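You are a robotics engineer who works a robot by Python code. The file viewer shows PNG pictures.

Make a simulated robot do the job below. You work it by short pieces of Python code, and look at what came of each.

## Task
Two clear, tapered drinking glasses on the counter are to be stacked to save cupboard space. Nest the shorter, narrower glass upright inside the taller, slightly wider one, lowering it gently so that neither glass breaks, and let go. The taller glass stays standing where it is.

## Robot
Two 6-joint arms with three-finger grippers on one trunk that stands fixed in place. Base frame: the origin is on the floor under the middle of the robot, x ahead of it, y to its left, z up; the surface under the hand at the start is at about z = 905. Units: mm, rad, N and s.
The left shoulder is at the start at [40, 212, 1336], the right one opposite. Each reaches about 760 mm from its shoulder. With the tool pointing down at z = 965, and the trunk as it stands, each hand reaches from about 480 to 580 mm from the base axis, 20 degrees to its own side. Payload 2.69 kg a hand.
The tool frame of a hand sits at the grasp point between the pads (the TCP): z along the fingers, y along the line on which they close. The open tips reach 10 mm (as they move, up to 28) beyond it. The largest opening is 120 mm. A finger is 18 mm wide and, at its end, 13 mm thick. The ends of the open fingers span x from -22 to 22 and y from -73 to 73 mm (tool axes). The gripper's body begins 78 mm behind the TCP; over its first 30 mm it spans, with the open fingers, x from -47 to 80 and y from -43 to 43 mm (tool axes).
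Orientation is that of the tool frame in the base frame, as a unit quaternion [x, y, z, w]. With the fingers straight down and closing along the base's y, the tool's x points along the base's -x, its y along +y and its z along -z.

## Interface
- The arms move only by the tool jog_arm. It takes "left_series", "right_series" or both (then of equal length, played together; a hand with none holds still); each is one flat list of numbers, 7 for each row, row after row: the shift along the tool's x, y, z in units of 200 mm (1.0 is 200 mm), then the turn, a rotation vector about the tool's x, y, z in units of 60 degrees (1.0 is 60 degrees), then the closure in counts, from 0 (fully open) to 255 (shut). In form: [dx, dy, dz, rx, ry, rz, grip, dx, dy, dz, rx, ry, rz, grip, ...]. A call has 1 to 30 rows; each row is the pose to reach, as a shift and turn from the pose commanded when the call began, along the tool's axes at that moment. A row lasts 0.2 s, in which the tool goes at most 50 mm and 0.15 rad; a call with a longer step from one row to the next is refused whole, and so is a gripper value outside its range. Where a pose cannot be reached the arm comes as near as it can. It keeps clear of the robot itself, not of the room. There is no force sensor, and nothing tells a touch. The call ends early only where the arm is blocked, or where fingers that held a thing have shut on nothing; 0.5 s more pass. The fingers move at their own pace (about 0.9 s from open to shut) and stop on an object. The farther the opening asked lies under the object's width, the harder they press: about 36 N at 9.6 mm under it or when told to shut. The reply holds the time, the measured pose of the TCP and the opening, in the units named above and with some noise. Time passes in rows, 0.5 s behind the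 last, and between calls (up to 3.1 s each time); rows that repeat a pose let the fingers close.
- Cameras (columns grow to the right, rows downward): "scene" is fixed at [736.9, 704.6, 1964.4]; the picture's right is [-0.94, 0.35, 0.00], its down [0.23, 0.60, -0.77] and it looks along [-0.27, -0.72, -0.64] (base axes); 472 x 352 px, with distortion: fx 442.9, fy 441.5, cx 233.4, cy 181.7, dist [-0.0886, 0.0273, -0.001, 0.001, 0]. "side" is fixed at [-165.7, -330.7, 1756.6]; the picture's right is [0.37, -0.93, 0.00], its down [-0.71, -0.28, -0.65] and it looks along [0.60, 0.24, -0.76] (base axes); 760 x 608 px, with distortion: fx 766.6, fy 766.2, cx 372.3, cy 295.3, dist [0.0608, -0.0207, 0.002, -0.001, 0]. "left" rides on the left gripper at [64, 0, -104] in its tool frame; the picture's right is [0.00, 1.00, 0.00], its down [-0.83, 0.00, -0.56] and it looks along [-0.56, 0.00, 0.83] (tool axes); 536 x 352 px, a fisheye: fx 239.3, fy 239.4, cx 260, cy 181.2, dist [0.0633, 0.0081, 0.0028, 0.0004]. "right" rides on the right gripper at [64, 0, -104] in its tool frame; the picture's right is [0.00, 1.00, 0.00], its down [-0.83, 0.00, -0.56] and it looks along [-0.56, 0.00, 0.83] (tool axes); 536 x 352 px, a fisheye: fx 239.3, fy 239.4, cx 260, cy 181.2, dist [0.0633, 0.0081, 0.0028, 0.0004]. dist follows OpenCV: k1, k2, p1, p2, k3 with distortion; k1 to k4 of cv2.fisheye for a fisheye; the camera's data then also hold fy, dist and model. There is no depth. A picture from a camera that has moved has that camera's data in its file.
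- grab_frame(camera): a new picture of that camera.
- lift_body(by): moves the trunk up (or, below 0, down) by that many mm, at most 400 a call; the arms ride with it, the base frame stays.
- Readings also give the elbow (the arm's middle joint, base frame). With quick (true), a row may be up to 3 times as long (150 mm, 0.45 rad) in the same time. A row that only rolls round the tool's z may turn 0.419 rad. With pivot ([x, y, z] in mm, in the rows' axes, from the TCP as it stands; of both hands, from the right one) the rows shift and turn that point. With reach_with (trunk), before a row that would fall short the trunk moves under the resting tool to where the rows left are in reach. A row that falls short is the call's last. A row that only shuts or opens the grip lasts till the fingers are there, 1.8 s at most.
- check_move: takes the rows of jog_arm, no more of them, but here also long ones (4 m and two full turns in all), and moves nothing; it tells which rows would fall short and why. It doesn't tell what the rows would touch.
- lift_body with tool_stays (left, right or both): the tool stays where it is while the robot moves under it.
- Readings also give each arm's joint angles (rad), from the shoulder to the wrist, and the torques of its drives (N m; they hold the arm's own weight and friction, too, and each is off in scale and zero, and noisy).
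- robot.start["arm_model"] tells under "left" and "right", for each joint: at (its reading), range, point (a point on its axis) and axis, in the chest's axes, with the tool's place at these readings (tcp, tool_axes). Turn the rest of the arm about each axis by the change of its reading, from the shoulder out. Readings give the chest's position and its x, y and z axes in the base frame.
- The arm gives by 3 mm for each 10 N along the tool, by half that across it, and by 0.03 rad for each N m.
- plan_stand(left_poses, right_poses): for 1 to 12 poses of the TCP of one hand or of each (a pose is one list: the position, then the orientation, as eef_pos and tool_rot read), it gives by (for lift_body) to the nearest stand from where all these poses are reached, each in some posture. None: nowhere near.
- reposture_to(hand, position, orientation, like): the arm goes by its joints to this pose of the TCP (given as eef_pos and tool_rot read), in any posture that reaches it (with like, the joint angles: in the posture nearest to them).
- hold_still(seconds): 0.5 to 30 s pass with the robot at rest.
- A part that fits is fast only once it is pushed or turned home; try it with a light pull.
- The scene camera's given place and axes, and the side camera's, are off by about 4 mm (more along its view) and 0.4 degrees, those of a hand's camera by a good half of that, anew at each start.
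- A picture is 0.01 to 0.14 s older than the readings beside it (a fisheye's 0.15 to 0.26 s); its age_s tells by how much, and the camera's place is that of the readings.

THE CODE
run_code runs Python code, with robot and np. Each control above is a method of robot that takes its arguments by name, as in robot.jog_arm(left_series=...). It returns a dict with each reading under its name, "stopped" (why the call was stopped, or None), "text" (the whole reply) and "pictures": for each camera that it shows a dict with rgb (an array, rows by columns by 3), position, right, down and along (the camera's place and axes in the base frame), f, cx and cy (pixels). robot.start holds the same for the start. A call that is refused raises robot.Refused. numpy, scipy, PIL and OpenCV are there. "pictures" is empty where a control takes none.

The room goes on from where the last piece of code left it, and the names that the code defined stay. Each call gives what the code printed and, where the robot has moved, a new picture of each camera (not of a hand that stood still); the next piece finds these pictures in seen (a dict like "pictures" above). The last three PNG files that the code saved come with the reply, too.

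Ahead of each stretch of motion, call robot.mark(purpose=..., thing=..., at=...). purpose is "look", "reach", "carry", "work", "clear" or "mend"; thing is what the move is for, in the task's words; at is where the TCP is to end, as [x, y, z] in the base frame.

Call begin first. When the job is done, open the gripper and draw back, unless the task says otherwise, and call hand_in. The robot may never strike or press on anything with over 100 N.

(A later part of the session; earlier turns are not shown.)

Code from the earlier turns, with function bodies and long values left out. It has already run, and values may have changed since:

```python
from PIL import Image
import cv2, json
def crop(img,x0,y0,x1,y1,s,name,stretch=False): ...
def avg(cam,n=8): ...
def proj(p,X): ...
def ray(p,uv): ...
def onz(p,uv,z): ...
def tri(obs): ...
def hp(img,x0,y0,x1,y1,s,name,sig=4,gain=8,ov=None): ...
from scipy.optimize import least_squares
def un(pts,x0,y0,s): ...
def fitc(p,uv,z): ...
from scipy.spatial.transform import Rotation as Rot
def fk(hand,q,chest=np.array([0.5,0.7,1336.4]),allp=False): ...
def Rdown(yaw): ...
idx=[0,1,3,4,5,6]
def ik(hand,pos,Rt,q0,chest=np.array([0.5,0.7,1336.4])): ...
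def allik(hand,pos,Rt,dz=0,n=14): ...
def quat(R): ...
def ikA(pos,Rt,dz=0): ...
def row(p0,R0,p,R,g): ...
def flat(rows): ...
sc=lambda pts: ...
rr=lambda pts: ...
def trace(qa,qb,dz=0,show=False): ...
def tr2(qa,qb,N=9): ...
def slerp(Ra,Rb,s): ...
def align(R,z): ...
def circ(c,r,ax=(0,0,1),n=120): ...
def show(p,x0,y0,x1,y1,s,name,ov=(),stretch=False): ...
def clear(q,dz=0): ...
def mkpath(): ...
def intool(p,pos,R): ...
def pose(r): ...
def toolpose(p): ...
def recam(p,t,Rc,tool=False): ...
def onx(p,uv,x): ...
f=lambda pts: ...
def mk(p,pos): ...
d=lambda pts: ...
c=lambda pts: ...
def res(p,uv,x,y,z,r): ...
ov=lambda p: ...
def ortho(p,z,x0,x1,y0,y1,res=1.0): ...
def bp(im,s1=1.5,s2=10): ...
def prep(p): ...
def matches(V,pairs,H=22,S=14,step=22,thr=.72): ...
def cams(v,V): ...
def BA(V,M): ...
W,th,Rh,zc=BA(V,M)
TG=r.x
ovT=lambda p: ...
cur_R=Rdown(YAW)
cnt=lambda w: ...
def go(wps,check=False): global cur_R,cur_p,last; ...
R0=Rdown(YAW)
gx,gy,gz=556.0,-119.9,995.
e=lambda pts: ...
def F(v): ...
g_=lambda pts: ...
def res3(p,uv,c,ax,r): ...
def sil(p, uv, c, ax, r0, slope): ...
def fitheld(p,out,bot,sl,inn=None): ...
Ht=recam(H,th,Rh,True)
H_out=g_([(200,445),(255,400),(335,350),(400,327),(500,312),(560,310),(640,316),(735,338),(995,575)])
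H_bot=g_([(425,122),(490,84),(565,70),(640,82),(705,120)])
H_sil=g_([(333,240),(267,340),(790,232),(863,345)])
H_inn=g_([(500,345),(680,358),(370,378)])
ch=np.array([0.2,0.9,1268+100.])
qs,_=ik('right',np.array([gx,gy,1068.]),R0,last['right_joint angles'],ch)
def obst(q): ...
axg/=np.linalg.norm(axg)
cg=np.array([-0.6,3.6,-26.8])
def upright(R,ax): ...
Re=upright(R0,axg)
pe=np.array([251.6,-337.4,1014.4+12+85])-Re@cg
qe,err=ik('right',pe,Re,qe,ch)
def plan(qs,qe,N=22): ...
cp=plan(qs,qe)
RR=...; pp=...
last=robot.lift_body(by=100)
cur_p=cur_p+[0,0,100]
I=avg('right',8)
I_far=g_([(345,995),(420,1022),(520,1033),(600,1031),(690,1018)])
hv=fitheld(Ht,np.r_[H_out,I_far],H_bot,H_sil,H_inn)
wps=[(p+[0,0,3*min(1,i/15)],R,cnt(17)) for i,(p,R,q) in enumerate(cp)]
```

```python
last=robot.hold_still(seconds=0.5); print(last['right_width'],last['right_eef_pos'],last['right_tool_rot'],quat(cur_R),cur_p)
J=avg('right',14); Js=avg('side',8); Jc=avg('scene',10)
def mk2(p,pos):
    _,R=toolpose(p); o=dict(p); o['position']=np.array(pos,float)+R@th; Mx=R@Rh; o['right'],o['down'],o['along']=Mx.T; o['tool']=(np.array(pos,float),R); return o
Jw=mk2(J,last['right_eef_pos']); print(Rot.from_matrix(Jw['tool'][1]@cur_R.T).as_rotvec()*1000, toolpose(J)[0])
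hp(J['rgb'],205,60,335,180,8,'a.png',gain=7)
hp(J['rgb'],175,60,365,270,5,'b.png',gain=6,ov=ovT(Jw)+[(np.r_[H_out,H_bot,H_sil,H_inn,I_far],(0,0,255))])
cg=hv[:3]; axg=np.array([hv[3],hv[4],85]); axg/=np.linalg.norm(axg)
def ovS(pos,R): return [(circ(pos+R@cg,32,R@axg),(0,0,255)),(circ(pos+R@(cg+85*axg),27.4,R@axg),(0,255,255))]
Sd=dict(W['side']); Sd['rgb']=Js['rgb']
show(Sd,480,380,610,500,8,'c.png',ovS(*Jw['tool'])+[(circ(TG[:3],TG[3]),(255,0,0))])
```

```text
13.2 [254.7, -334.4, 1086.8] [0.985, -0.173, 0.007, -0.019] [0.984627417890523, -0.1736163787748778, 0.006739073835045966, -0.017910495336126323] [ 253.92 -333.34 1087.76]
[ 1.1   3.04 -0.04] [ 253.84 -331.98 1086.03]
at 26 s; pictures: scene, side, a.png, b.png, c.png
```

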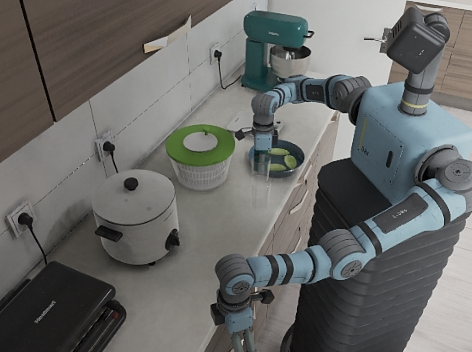

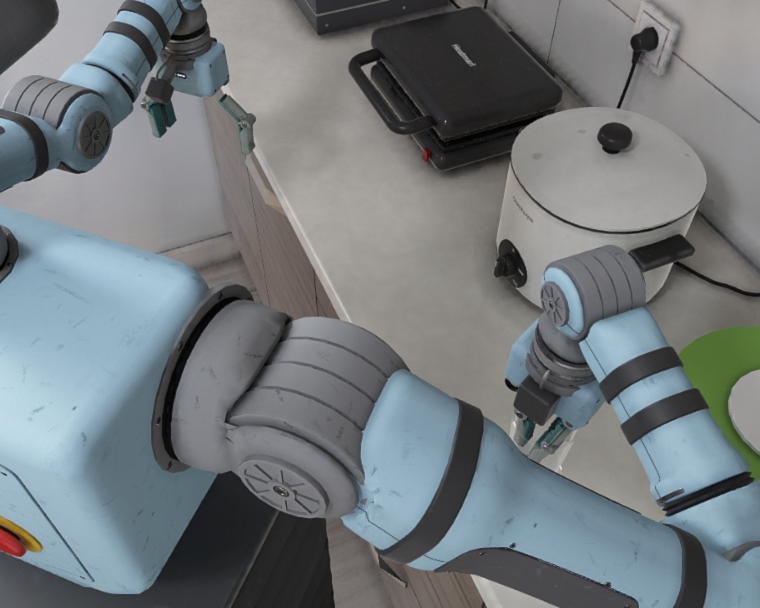

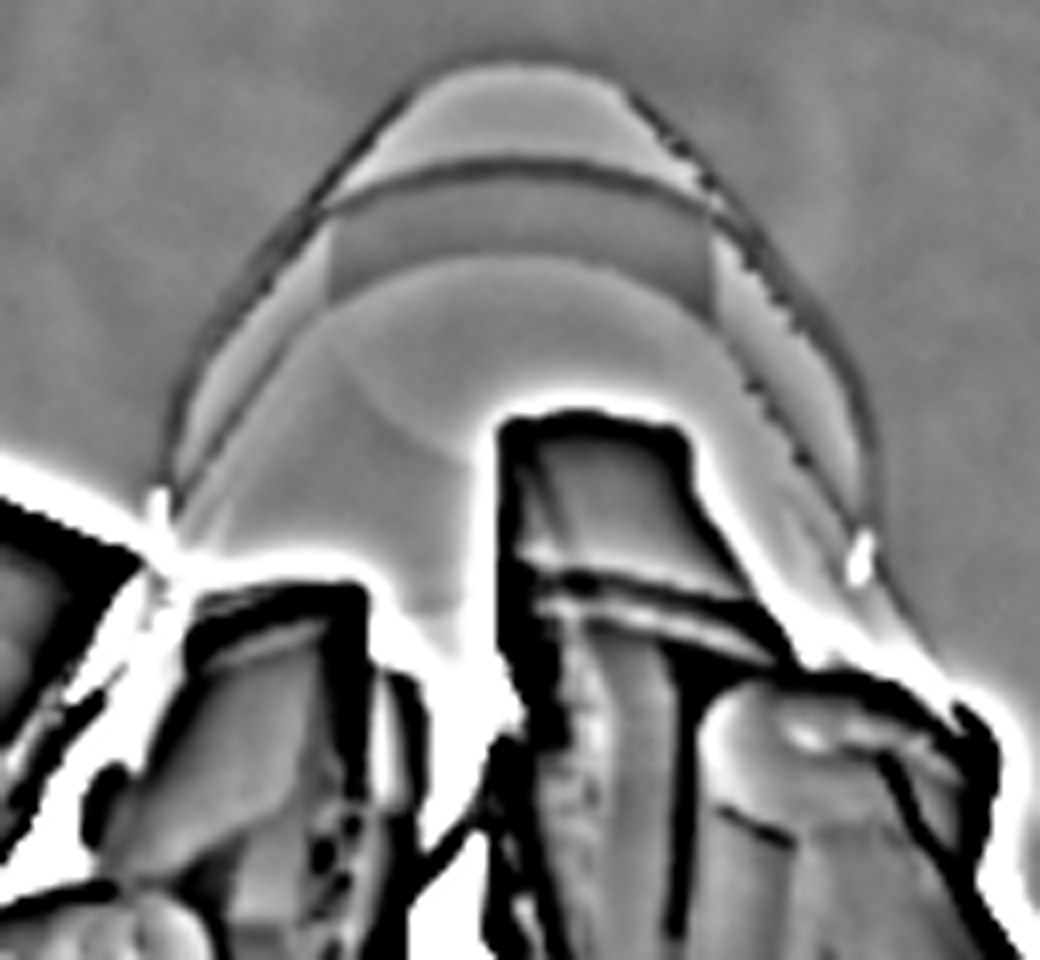

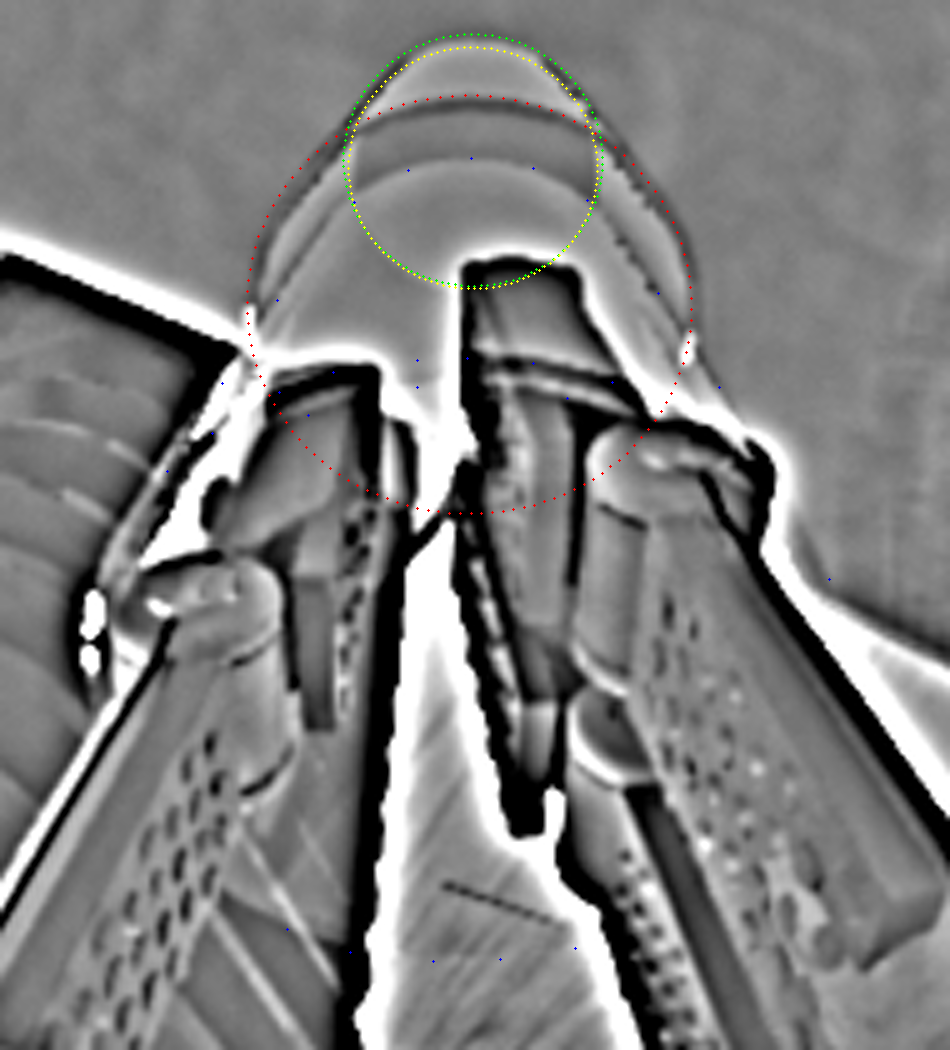

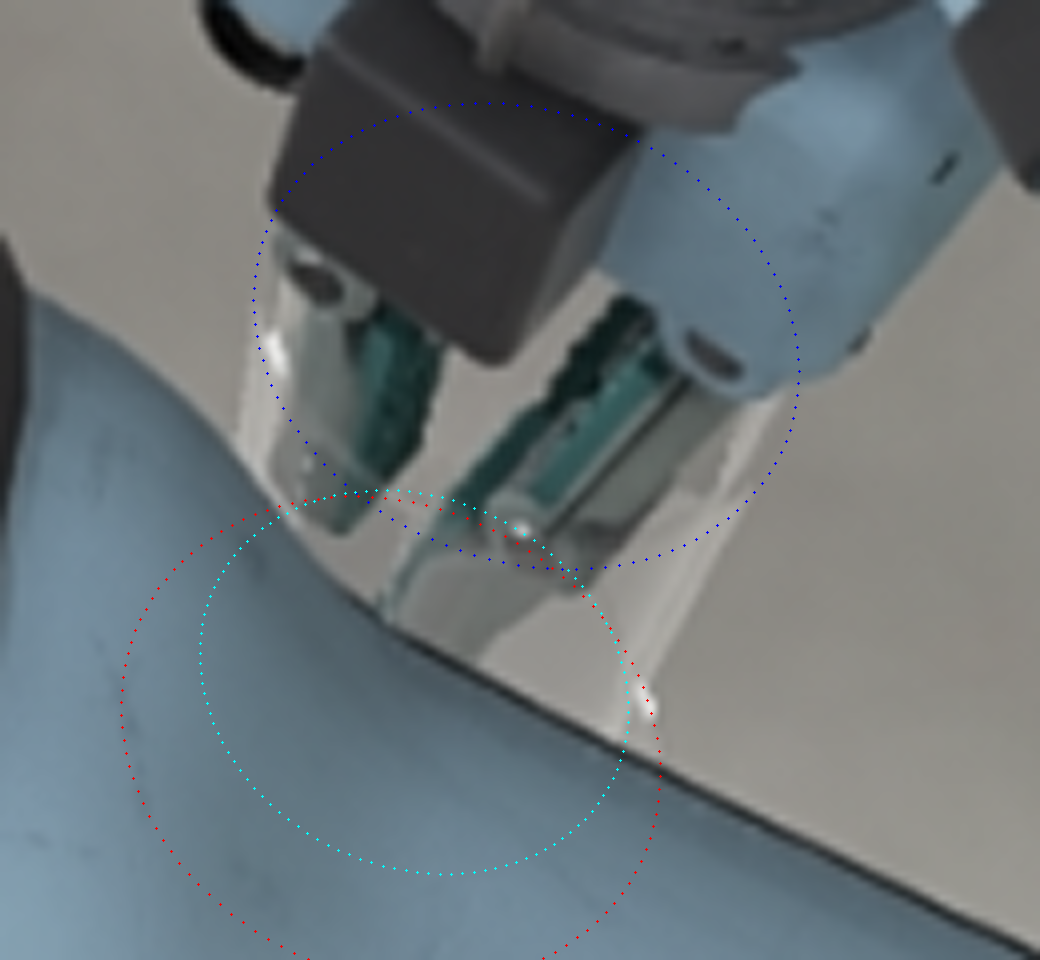

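```python
j=lambda pts:un(pts,205,60,8)
J_out=j([(340,196),(400,172),(460,160),(520,156),(580,160),(640,173),(700,196)]); J_inn=j([(325,222),(270,285),(200,375),(178,450),(722,232),(775,290),(835,375),(860,470)]); J_mid=j([(160,510),(862,555)])
J_in=j([(330,240),(333,300),(352,365),(385,412),(440,450),(713,250),(712,300)]); J_bot=j([(445,75),(480,64),(520,61),(560,64),(600,78)])
def offs(p,out,inn,mid,z=1014.4):
    r=least_squares(lambda v:np.r_[res(p,out,*v[:2],z,v[2]+1.1),res(p,inn,*v[:2],z,v[2]-1.1),res(p,mid,*v[:2],z,v[2]) if len(mid) else []],[251,-337,35])
    pos,R=p['tool']; c=pos+R@cg; a=R@axg
    print('tall rim',r.x,'rms',r.fun.std().round(2),'| held rim',c,'bottom',c+85*a); return r.x
for z in (1012,1014.4,1017): offs(Jw,J_out,J_inn,J_mid,z)
for z in (911,913.4,916): print(z,fitc(Jw,J_in,z))
print(least_squares(lambda v:np.r_[res(Jw,J_in,*v,913.4,28.9),res(Jw,J_bot,*v,905.3,30.9)],[251,-337]).x)
```

```text
tall rim [ 249.6  -337.4    35.26] rms 0.36 | held rim [ 252.69 -338.34 1113.82] bottom [ 252.23 -338.17 1028.82]
tall rim [ 250.42 -337.69   34.81] rms 0.35 | held rim [ 252.69 -338.34 1113.82] bottom [ 252.23 -338.17 1028.82]
tall rim [ 251.31 -338.01   34.31] rms 0.35 | held rim [ 252.69 -338.34 1113.82] bottom [ 252.23 -338.17 1028.82]
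911 (array([ 249.4, -337.4,   28.3]), np.float64(0.28))
913.4 (array([ 249.9, -337.6,   28.1]), np.float64(0.28))
916 (array([ 250.5, -337.8,   27.8]), np.float64(0.28))
[ 250.54 -337.97]
at 26 s; pictures: none, as the robot has not moved
```

```python
Re=cur_R.copy(); tx,ty=252.5,-333.5
robot.mark(purpose='carry',thing='shorter glass',at=[tx,ty,1003])
go([([tx,ty,z],Re,cnt(17)) for z in (1085,1079,1071,1062,1053,1044,1035,1026,1018,1011,1006,1003.5,1003)])
K=avg('right',14); Kw=mk2(K,last['right_eef_pos'])
print(Rot.from_matrix(Kw['tool'][1]@cur_R.T).as_rotvec()*1000)
hp(K['rgb'],175,75,365,235,6,'a.png',gain=7)
hp(K['rgb'],175,60,365,270,5,'b.png',gain=6,ov=ovT(Kw)+[(np.r_[H_out,H_bot,H_sil,H_inn,I_far],(0,0,255))])
```

```text
clock: 28.3
right_eef_pos: [252.7, -334.1, 1002.0]
right_tool_rot: [0.985, -0.173, 0.007, -0.019]
right_width: 13.2
right_joint angles: [-0.185, 0.887, 0.0, 2.243, 0.923, -1.784, -2.269]
right_joint torques: [4.46, 9.97, 0.59, 5.4, -0.22, 0.1, 0.04]
right_elbow: [35.2, -439.3, 1180.0]
right joints allow a turn about the tool's z of: [5.236, -0.698]
trunk travel left (down, up): [-496.0, 2.0]
chest position: [-0.2, -0.2, 1367.7]
chest axes: [[1.0, 0.0, -0.0002], [0.0, 1.0, 0.0002], [0.0002, -0.0002, 1.0]] 
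stopped: None
[0.69 0.39 1.71]
at 28 s; pictures: scene, right, side, a.png, b.png
```

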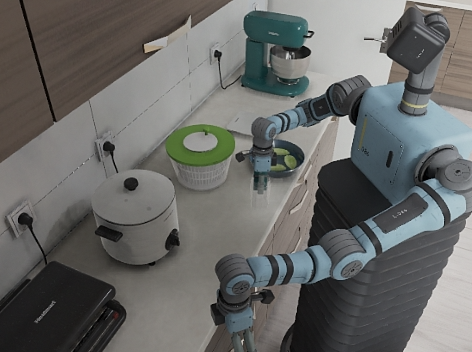

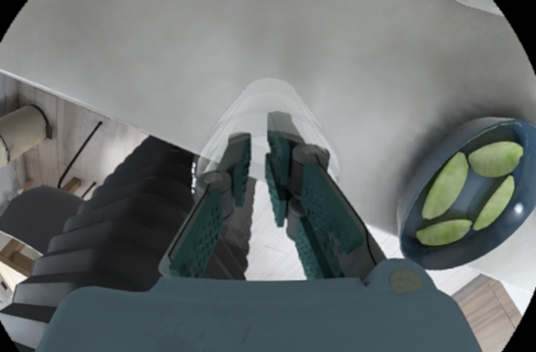

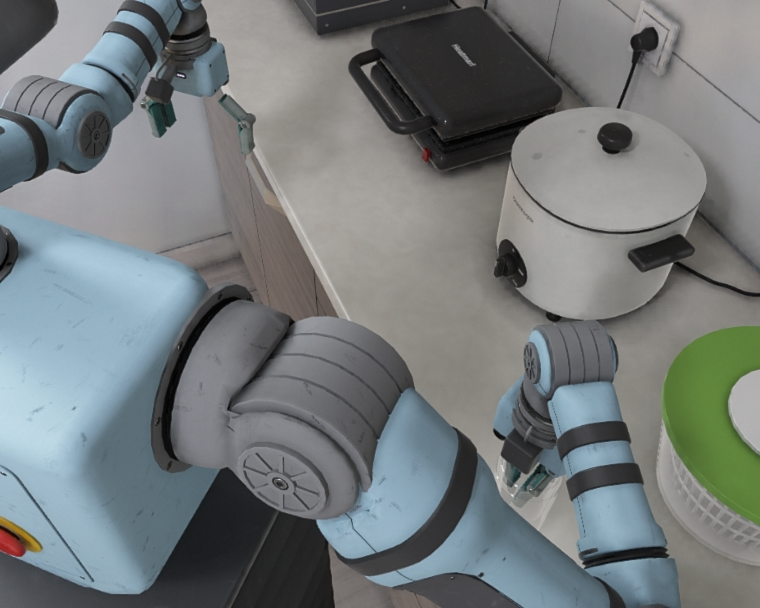

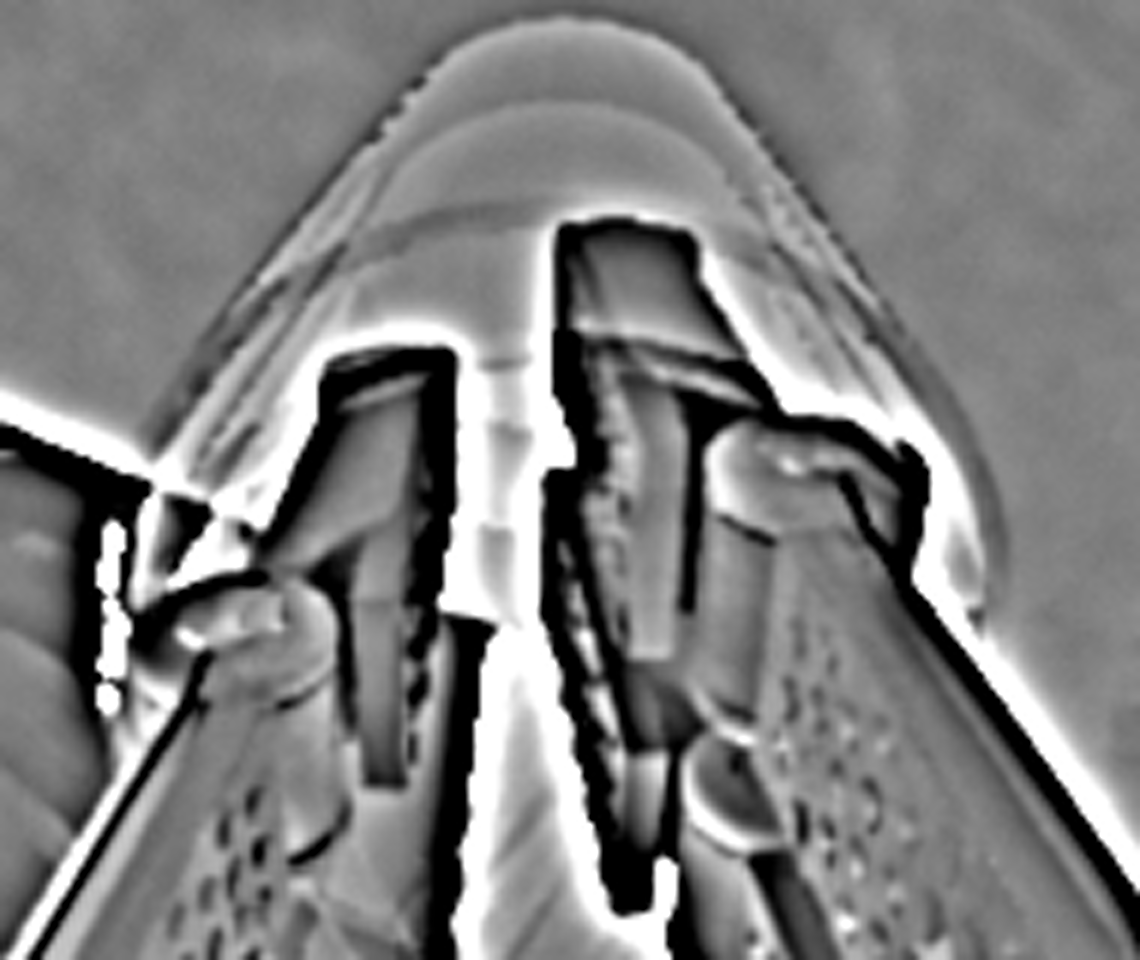

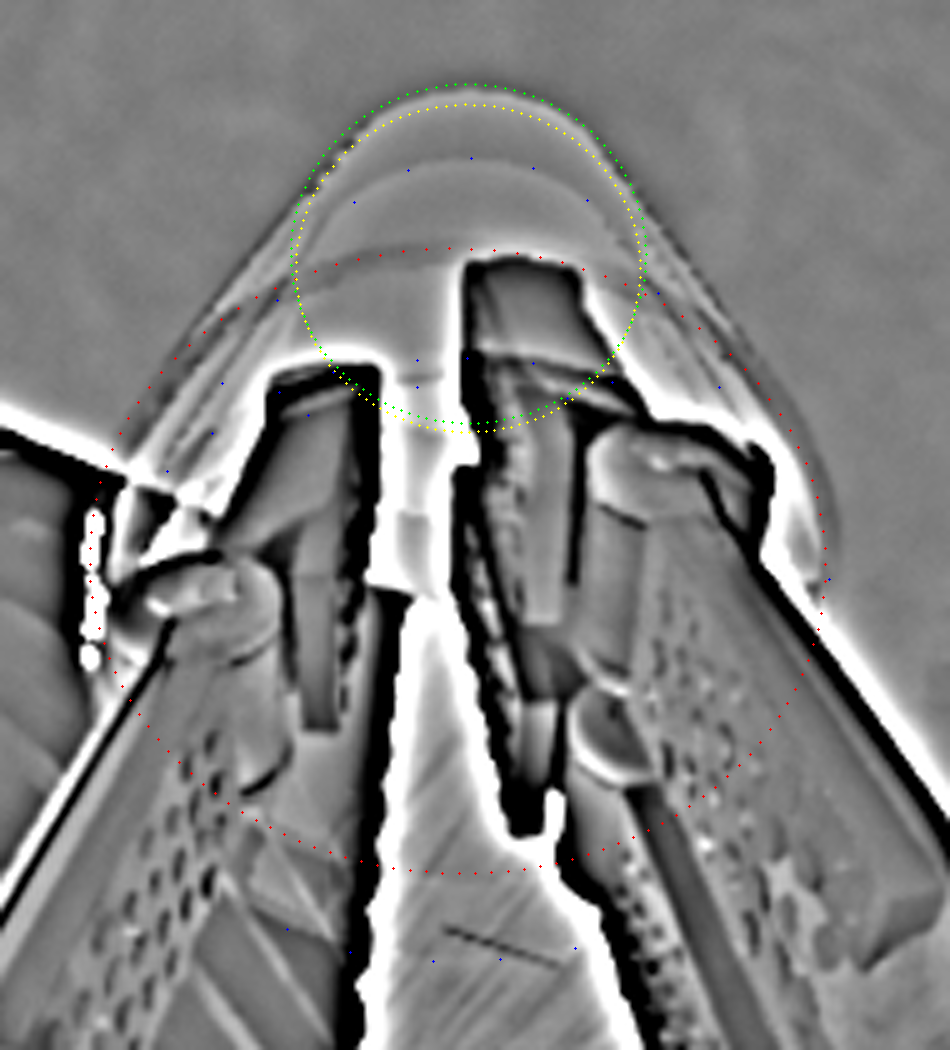

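```python
k_=lambda pts:un(pts,175,75,6)
K_out=k_([(145,440),(200,358),(265,293),(370,228),(440,208),(520,200),(770,245),(875,312),(950,400),(1000,500),(1010,570)]); K_inn=k_([(170,460),(225,378),(290,312),(380,256),(450,235),(850,325),(925,405),(975,510),(983,570)]); K_mid=k_([(112,560)])
for z in (1012,1013,1014.4,1016): offs(Kw,K_out,K_inn,K_mid,z)
K_bot=k_([(470,42),(520,20),(565,15),(620,21),(670,45)])
print(least_squares(lambda v:res(Kw,K_bot,*v,905.3,30.9),[251,-337]).x)
```

```text
tall rim [ 249.74 -337.72   35.42] rms 0.35 | held rim [ 250.63 -338.03 1029.01] bottom [ 250.39 -337.89  944.02]
tall rim [ 250.37 -337.94   35.05] rms 0.35 | held rim [ 250.63 -338.03 1029.01] bottom [ 250.39 -337.89  944.02]
tall rim [ 251.25 -338.26   34.54] rms 0.34 | held rim [ 250.63 -338.03 1029.01] bottom [ 250.39 -337.89  944.02]
tall rim [ 252.25 -338.62   33.95] rms 0.34 | held rim [ 250.63 -338.03 1029.01] bottom [ 250.39 -337.89  944.02]
[ 250.62 -337.94]
at 28 s; pictures: none, as the robot has not moved
```

```python
robot.mark(purpose='carry',thing='shorter glass',at=[tx,ty,971])
go([([tx,ty,z],Re,cnt(17)) for z in (1000,995,990,985.5,981.5,978.5,976.3,974.7,973.4,972.4,971.6,971)])
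L=avg('right',14); Lw=mk2(L,last['right_eef_pos'])
print(Rot.from_matrix(Lw['tool'][1]@cur_R.T).as_rotvec()*1000)
TG[:3]=[250.6,-338.0,1013.4]
hp(L['rgb'],145,70,385,290,5,'b.png',gain=6,ov=ovT(Lw)+[(np.r_[H_out,H_bot,H_sil,H_inn,I_far],(0,0,255))])
```

```text
clock: 31.1
right_eef_pos: [255.9, -335.6, 983.9]
right_tool_rot: [0.985, -0.17, 0.005, -0.013]
right_width: 12.8
right_joint angles: [-0.183, 0.81, 0.0, 2.194, 0.84, -1.796, -2.344]
right_joint torques: [3.92, 6.96, 0.4, 4.12, 0.21, 0.07, 0.01]
right_elbow: [31.3, -423.9, 1162.7]
right joints allow a turn about the tool's z of: [5.236, -0.524]
trunk travel left (down, up): [-495.0, 2.0]
chest position: [-0.2, -0.5, 1367.5]
chest axes: [[1.0, 0.0, -0.0002], [0.0, 1.0, 0.0005], [0.0002, -0.0005, 1.0]]
stopped in row 12 (right hand): the arm was blocked; the commanded pose is now the measured one 
stopped: stopped in row 12 (right hand): the arm was blocked; the commanded pose is now the measured one
[-7.85  5.17  6.61]
at 31 s; pictures: scene, right, side, b.png
```

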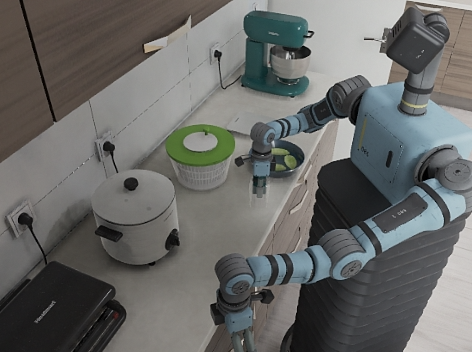

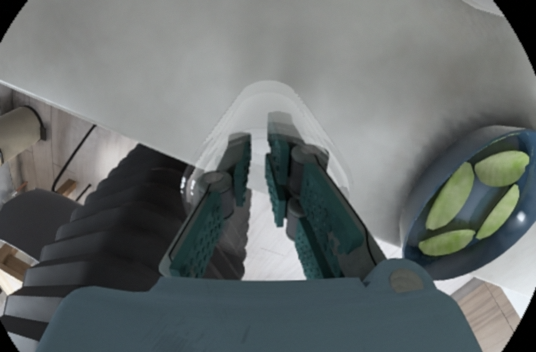

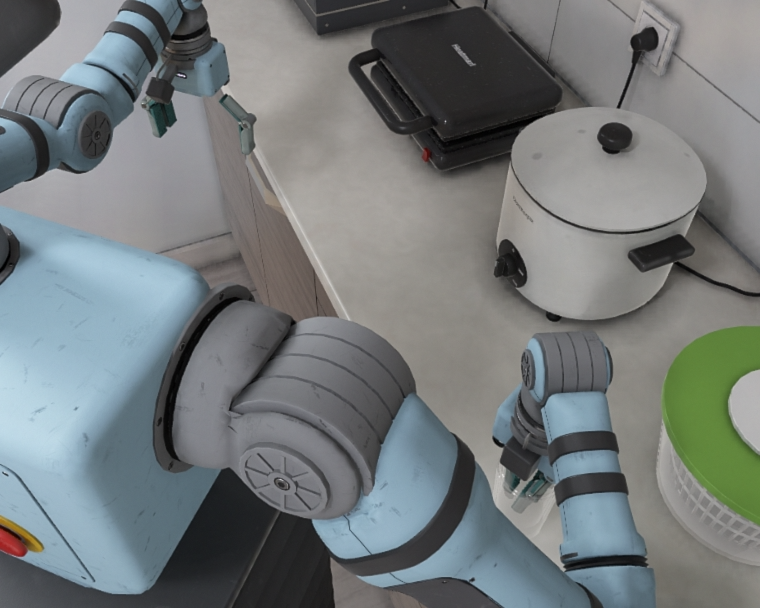

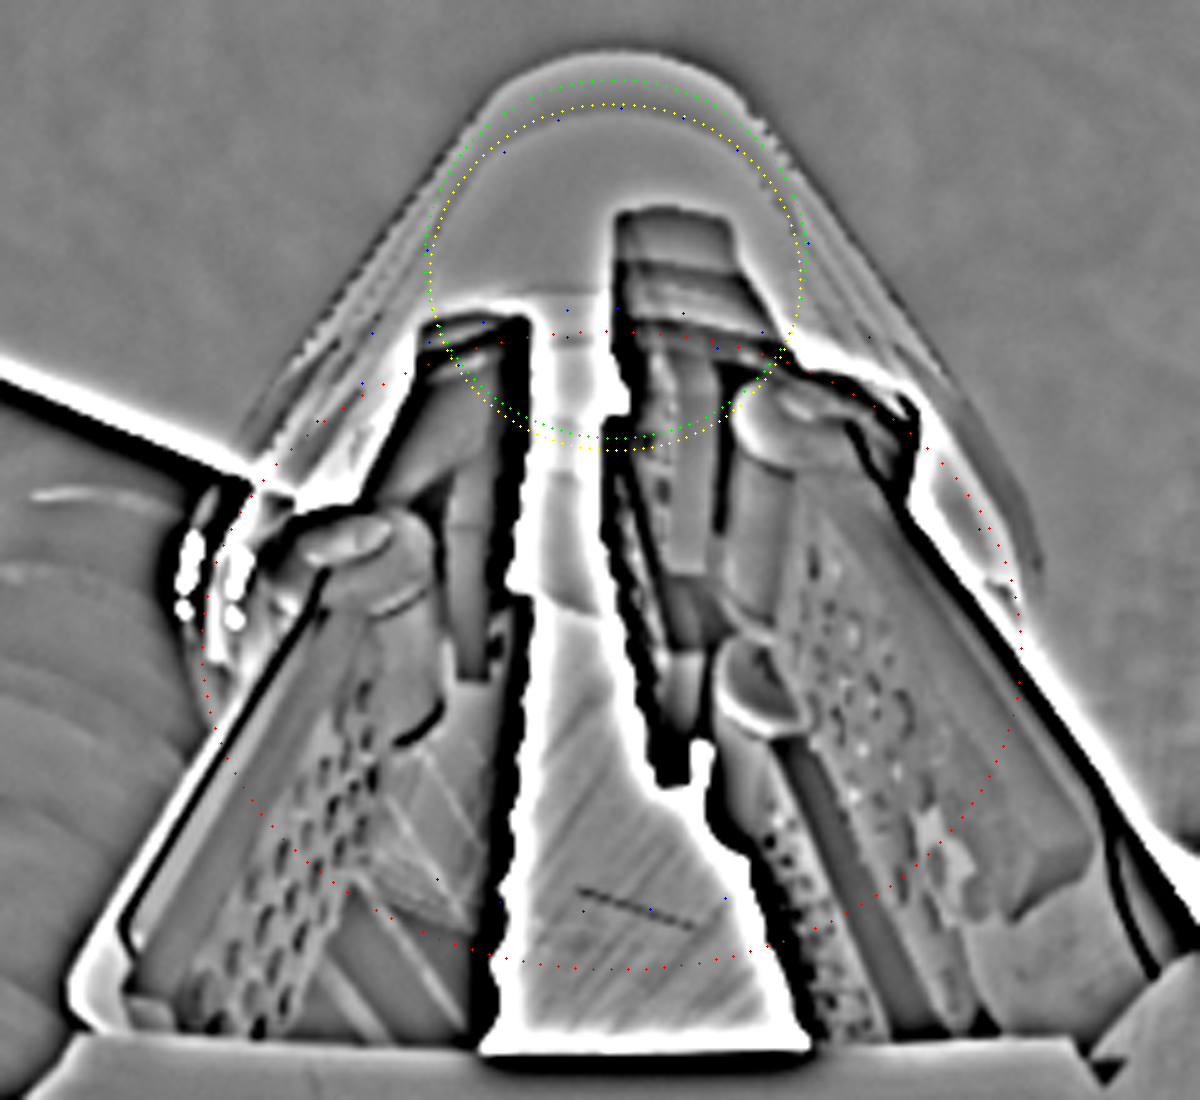

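```python
blk=last
last=robot.hold_still(seconds=0.5); print('\n'.join(l for l in last['text'].split('\n') if l.startswith('right')))
L=avg('right',14); Lw=mk2(L,last['right_eef_pos']); Ls=avg('side',10); Lc=avg('scene',12)
Lb=dict(Lw); Lb['rgb']=255*(L['rgb']/255)**0.7
show(Lb,160,70,380,270,6,'a.png')
hp(L['rgb'],160,70,380,270,6,'b.png',gain=6,ov=[(np.r_[H_out,H_bot,H_sil,H_inn,I_far],(255,0,0))])
Sd['rgb']=Ls['rgb']; show(Sd,470,420,580,555,8,'c.png',[(circ([251.6,-337.4,1014.4],34.9),(255,0,0)),(circ([251.6,-337.4,905.3],30.9),(0,255,0))],True)
```

```text
right_eef_pos: [255.9, -335.5, 983.9]
right_tool_rot: [0.985, -0.17, 0.005, -0.013]
right_width: 12.8
right_joint angles: [-0.183, 0.81, 0.0, 2.19, 0.84, -1.796, -2.346]
right_joint torques: [3.59, 7.07, 0.57, 3.87, 0.29, 0.2, -0.04]
right_elbow: [31.3, -423.9, 1162.7]
at 32 s; pictures: scene, side, a.png, b.png, c.png
```

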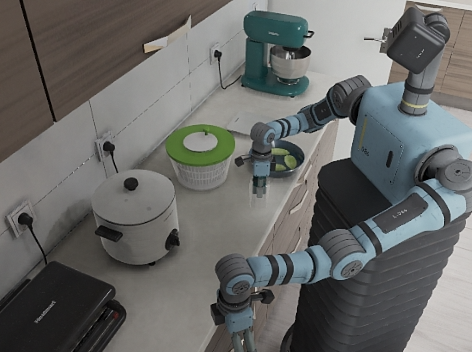

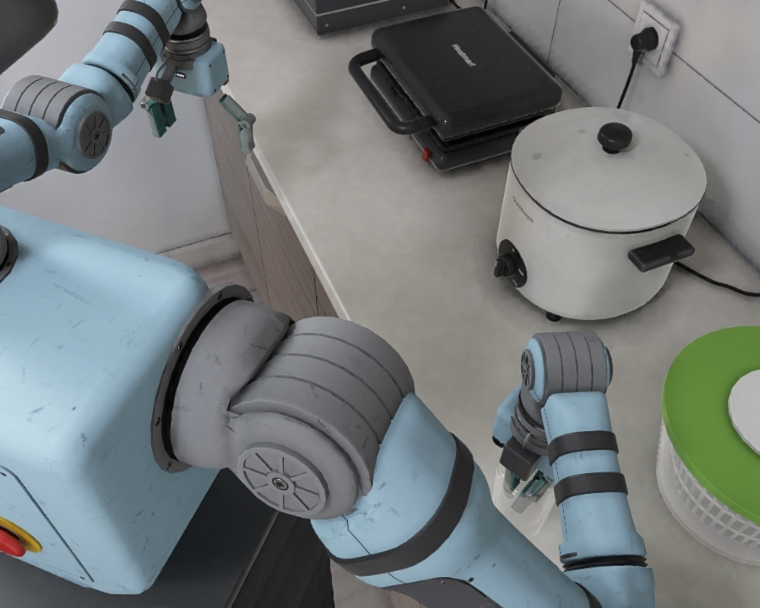

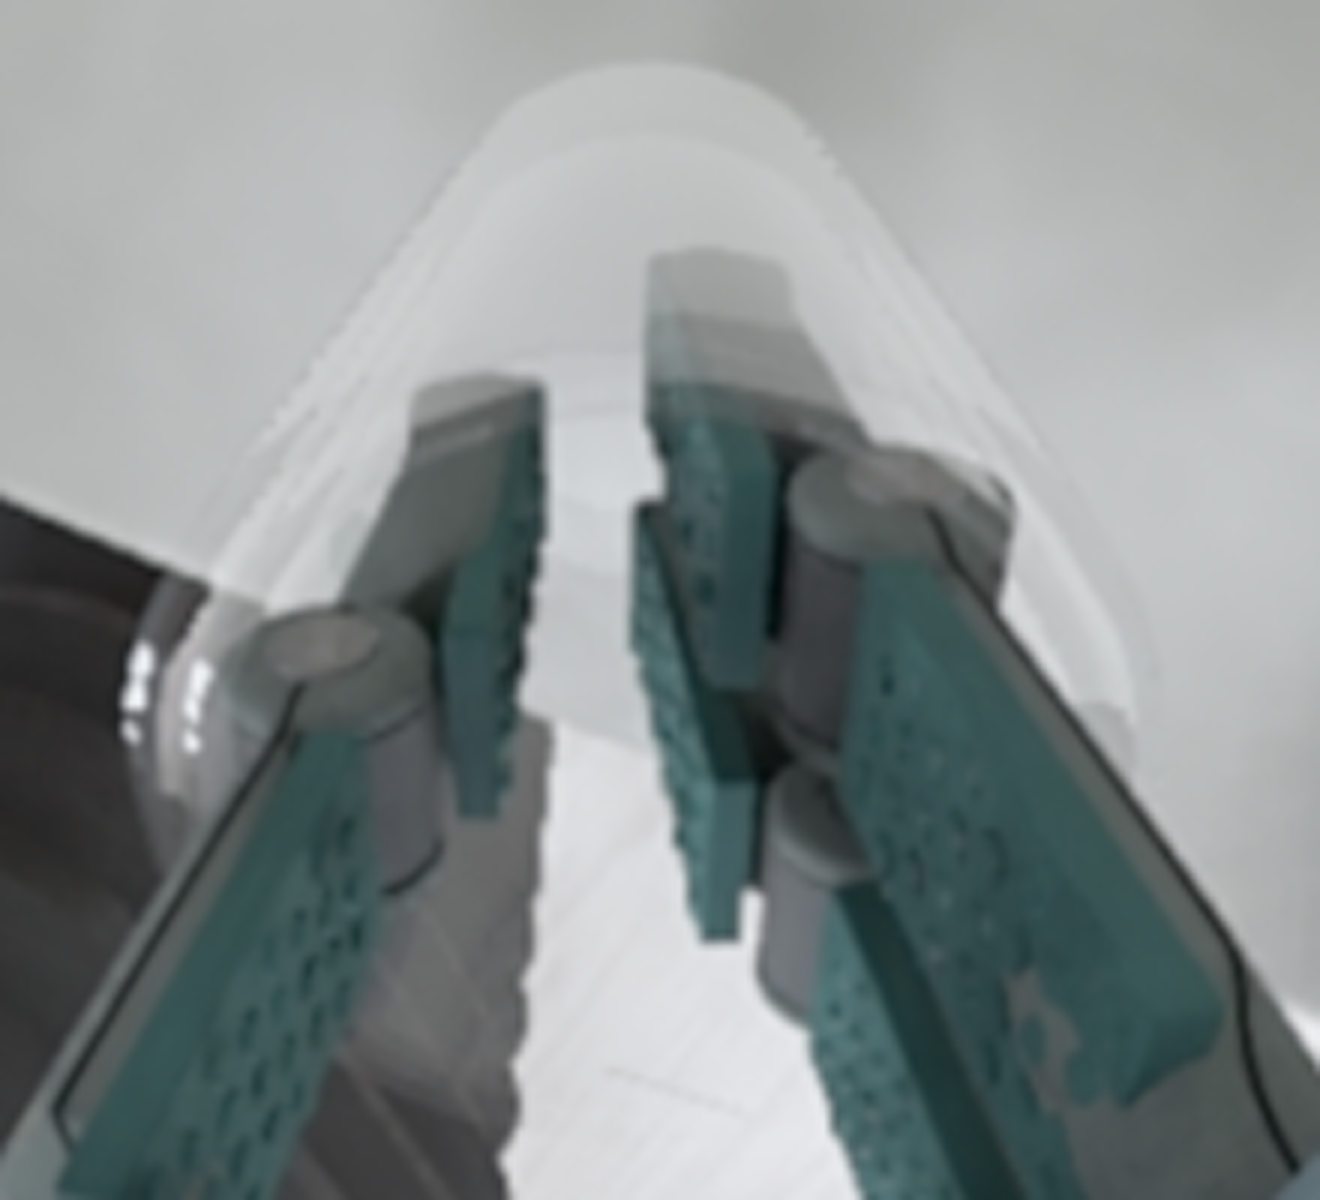

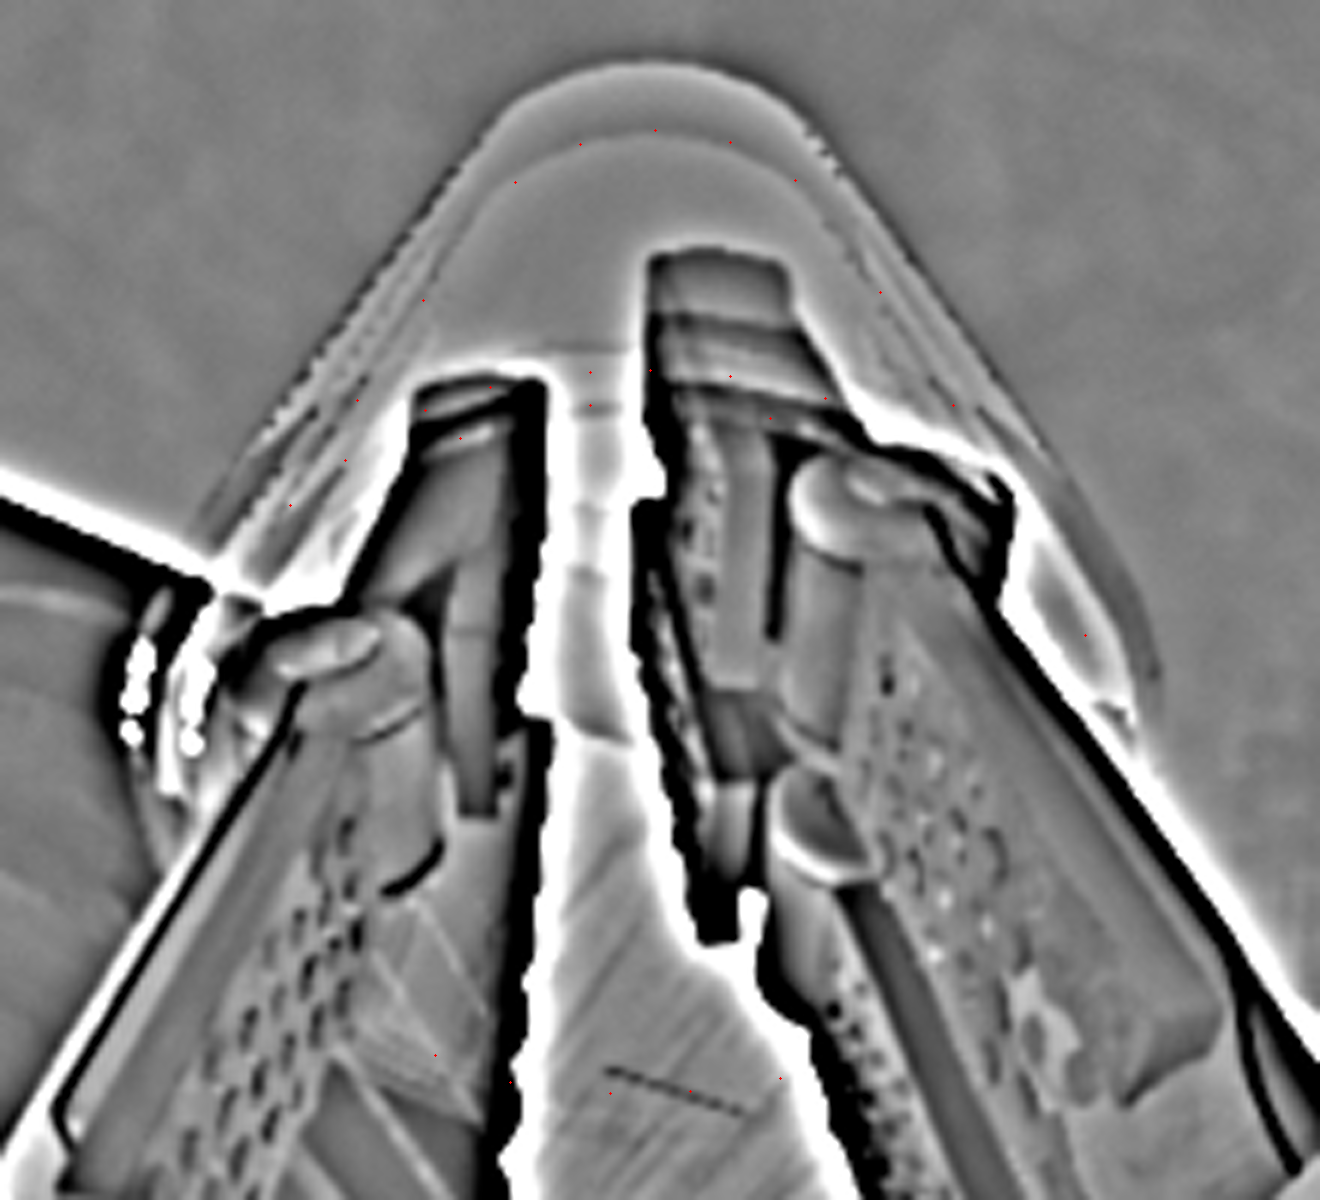

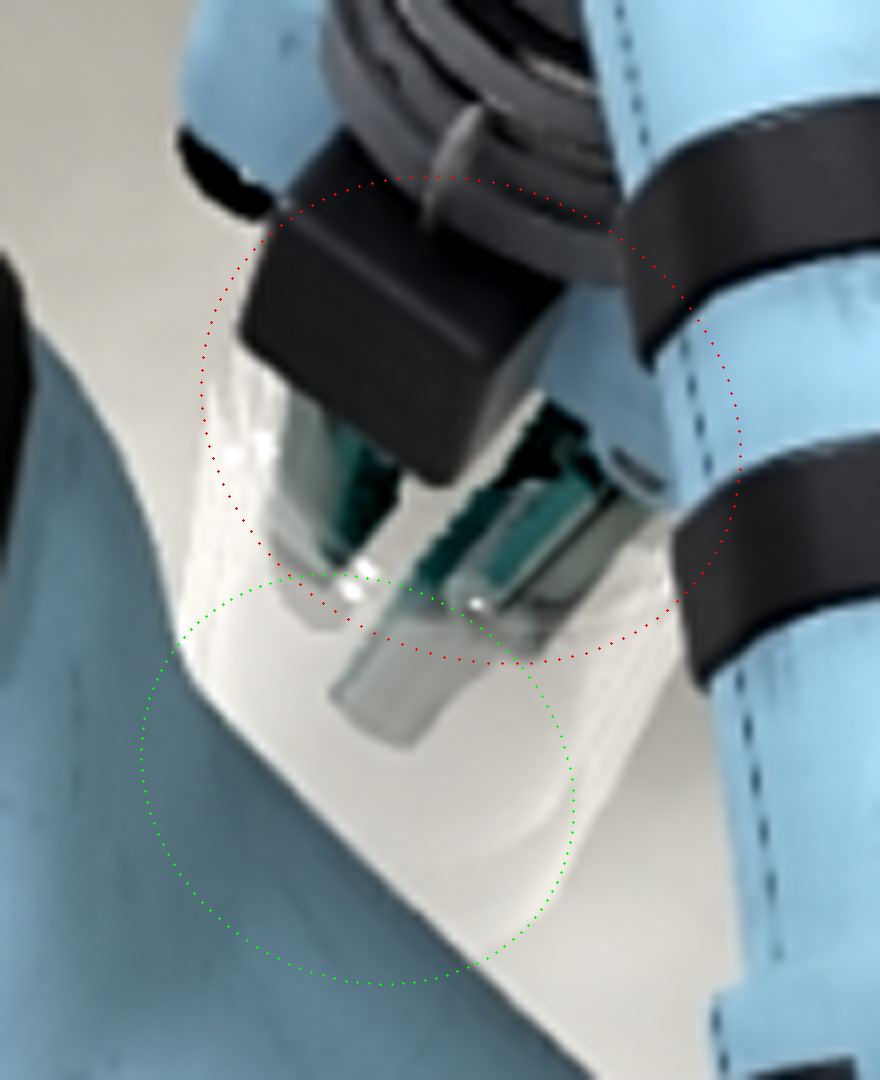

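```python
l_=lambda pts:un(pts,160,70,6)
Lt=recam(L,th,Rh,True)
def jac(q,chest):
    p,R=fk('right',q,chest); Jm=[]
    for i in idx:
        qq=np.array(q,float); qq[i]+=1e-4; p2,R2=fk('right',qq,chest); Jm.append(np.r_[(p2-p)/1e-4/1000,Rot.from_matrix(R2@R.T).as_rotvec()/1e-4])
    return np.array(Jm)
qb=np.array(last['right_joint angles']); Jm=jac(qb,ch); print(Jm)
qc,_=ik('right',np.array([tx,ty,971.]),Re,qb,ch); np.set_printoptions(precision=3); print('dq',(qb-qc)[idx]); np.set_printoptions(precision=2)
dt=((np.array(last['right_joint torques'])+blk['right_joint torques'])/2-np.array([4.46,9.97,0.59,5.4,-0.22,0.1,0.04]))[idx]; dt[1]+=0.5
print('dtau',dt,'F',np.linalg.lstsq(Jm[:,:3],-dt,rcond=None)[0])
T_o=l_([(185,545),(250,463),(315,405),(660,313),(730,318),(795,330),(985,408),(1060,470),(1130,565),(1162,660)]); T_i=l_([(590,351),(720,352),(1030,490),(1095,575),(1127,650),(160,720),(172,660),(212,575),(285,470)])
offs(Lw,T_o,T_i,l_([(131,733),(140,680)]),1013.4)
r=least_squares(lambda v:np.r_[res(Lw,T_o,*v,36.0),res(Lw,T_i,*v,33.8),res(Lw,l_([(131,733),(140,680)]),*v,34.9)],[255,-339,1013]); print('tall rim',r.x,r.fun.std())
print('tall base',least_squares(lambda v:res(Lw,l_([(535,90),(590,68),(650,60),(710,67),(770,90)]),*v,905.3,30.9),[251,-337]).x)
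hv2=fitheld(Lt,l_([(255,545),(335,465),(425,422),(490,398),(660,380),(730,385),(830,408)]),l_([(515,186),(580,147),(655,134),(730,146),(795,183)]),l_([(423,300),(357,398),(881,292),(955,405)]),l_([(590,414),(770,428),(460,448)]))
pos,R=Lw['tool']; print('short rim',pos+R@hv2[:3],'bottom',pos+R@(hv2[:3]+[hv2[3],hv2[4],85]))
a=cv2.resize(K['rgb'][85:215,170:360].mean(2),None,fx=6,fy=6,interpolation=cv2.INTER_CUBIC); b=cv2.resize(L['rgb'][85:215,170:360].mean(2),None,fx=6,fy=6,interpolation=cv2.INTER_CUBIC)
Image.fromarray(np.clip(128+5*(b-a),0,255).astype(np.uint8)).save('a.png')
Sc=dict(W['scene']); Sc['rgb']=Lc['rgb']; show(Sc,230,140,295,220,12,'b.png',[],True)
```

```text
[[ 0.38  0.    0.22 -0.   -1.    0.  ]
 [ 0.02 -0.34  0.12 -0.98 -0.    0.18]
 [ 0.06  0.18  0.17  0.13 -0.69  0.71]
 [-0.09  0.19  0.    0.87  0.42  0.25]
 [ 0.2   0.1   0.01  0.44 -0.9  -0.01]
 [ 0.   -0.   -0.    0.01  0.02 -1.  ]]
dq [ 0.032  0.02   0.025  0.029 -0.046  0.024]
dtau [-0.71 -2.46 -1.41  0.47  0.04 -0.06] F [-2.6  -2.88 10.18]
tall rim [ 253.86 -339.38   35.34] rms 0.26 | held rim [ 253.98 -339.21 1010.96] bottom [ 253.32 -339.81  925.96]
tall rim [ 254.62 -339.63 1014.4 ] 0.26015436295806005
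tall base [ 254.78 -339.89]
rim centre [ -0.58   3.25 -28.15] bottom offset [-0.8   3.54] res [ 0.2   0.35 -0.08 -0.03 -0.15 -0.04  0.12 -0.26  0.22  0.27  0.18 -0.29 -0.19 -0.19 -0.31  0.2   0.03  0.02 -0.23]
short rim [ 253.87 -339.07 1011.94] bottom [ 253.11 -340.    926.87]
at 32 s; pictures: a.png, b.png
```

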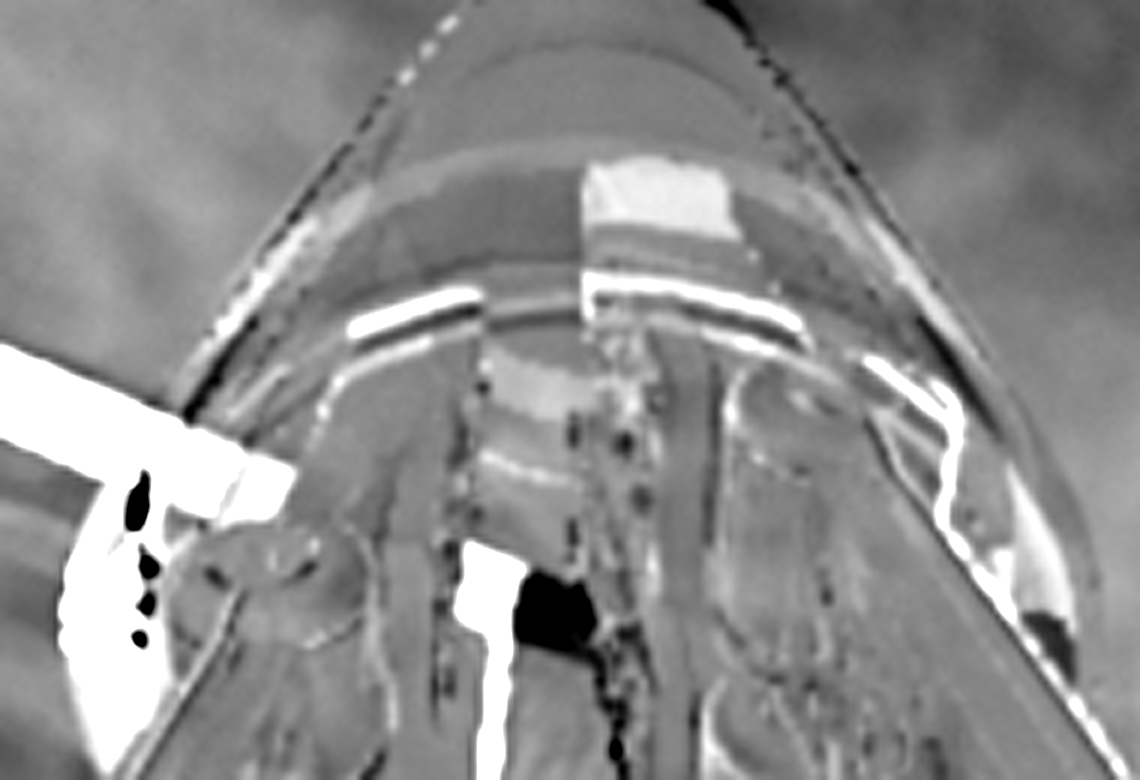

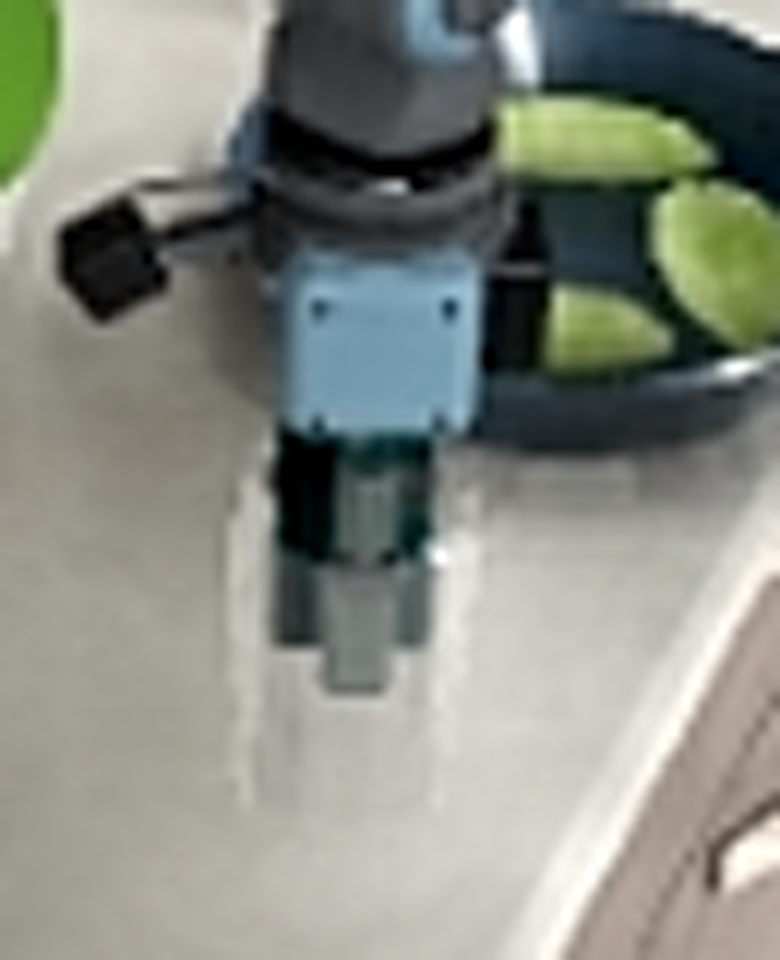

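```python
cur_p=np.array(last['right_eef_pos']); cur_R=Lw['tool'][1].copy()
robot.mark(purpose='clear',thing='shorter glass',at=[float(x) for x in cur_p])
go([(cur_p,cur_R,cnt(12.5)),(cur_p,cur_R,cnt(8.5)),(cur_p,cur_R,cnt(2.5))])
last=robot.hold_still(seconds=0.5); print(last['right_width'],last['right_eef_pos'])
N=avg('right',14); Nw=mk2(N,last['right_eef_pos'])
hp(N['rgb'],160,70,380,270,6,'b.png',gain=6,ov=[(np.r_[T_o,T_i],(0,255,0)),(l_([(255,545),(335,465),(425,422),(490,398),(660,380),(730,385),(830,408),(515,186),(580,147),(655,134),(730,146),(795,183)]),(255,0,0))])
```

```text
clock: 33.4
right_eef_pos: [255.6, -334.7, 983.3]
right_tool_rot: [0.985, -0.172, 0.004, -0.013]
right_width: 1.7
right_joint angles: [-0.183, 0.805, 0.0, 2.185, 0.836, -1.796, -2.349]
right_joint torques: [4.07, 9.21, 0.28, 5.28, -0.05, 0.03, -0.05]
right_elbow: [32.1, -423.3, 1162.5]
right joints allow a turn about the tool's z of: [5.236, -0.524]
trunk travel left (down, up): [-495.0, 2.0]
chest position: [0.0, 0.9, 1368.5]
chest axes: [[1.0, 0.0, -0.0003], [0.0, 1.0, 0.0], [0.0003, 0.0, 1.0]] 
stopped: None
1.7 [255.6, -334.7, 983.3]
at 34 s; pictures: scene, right, side, b.png
```

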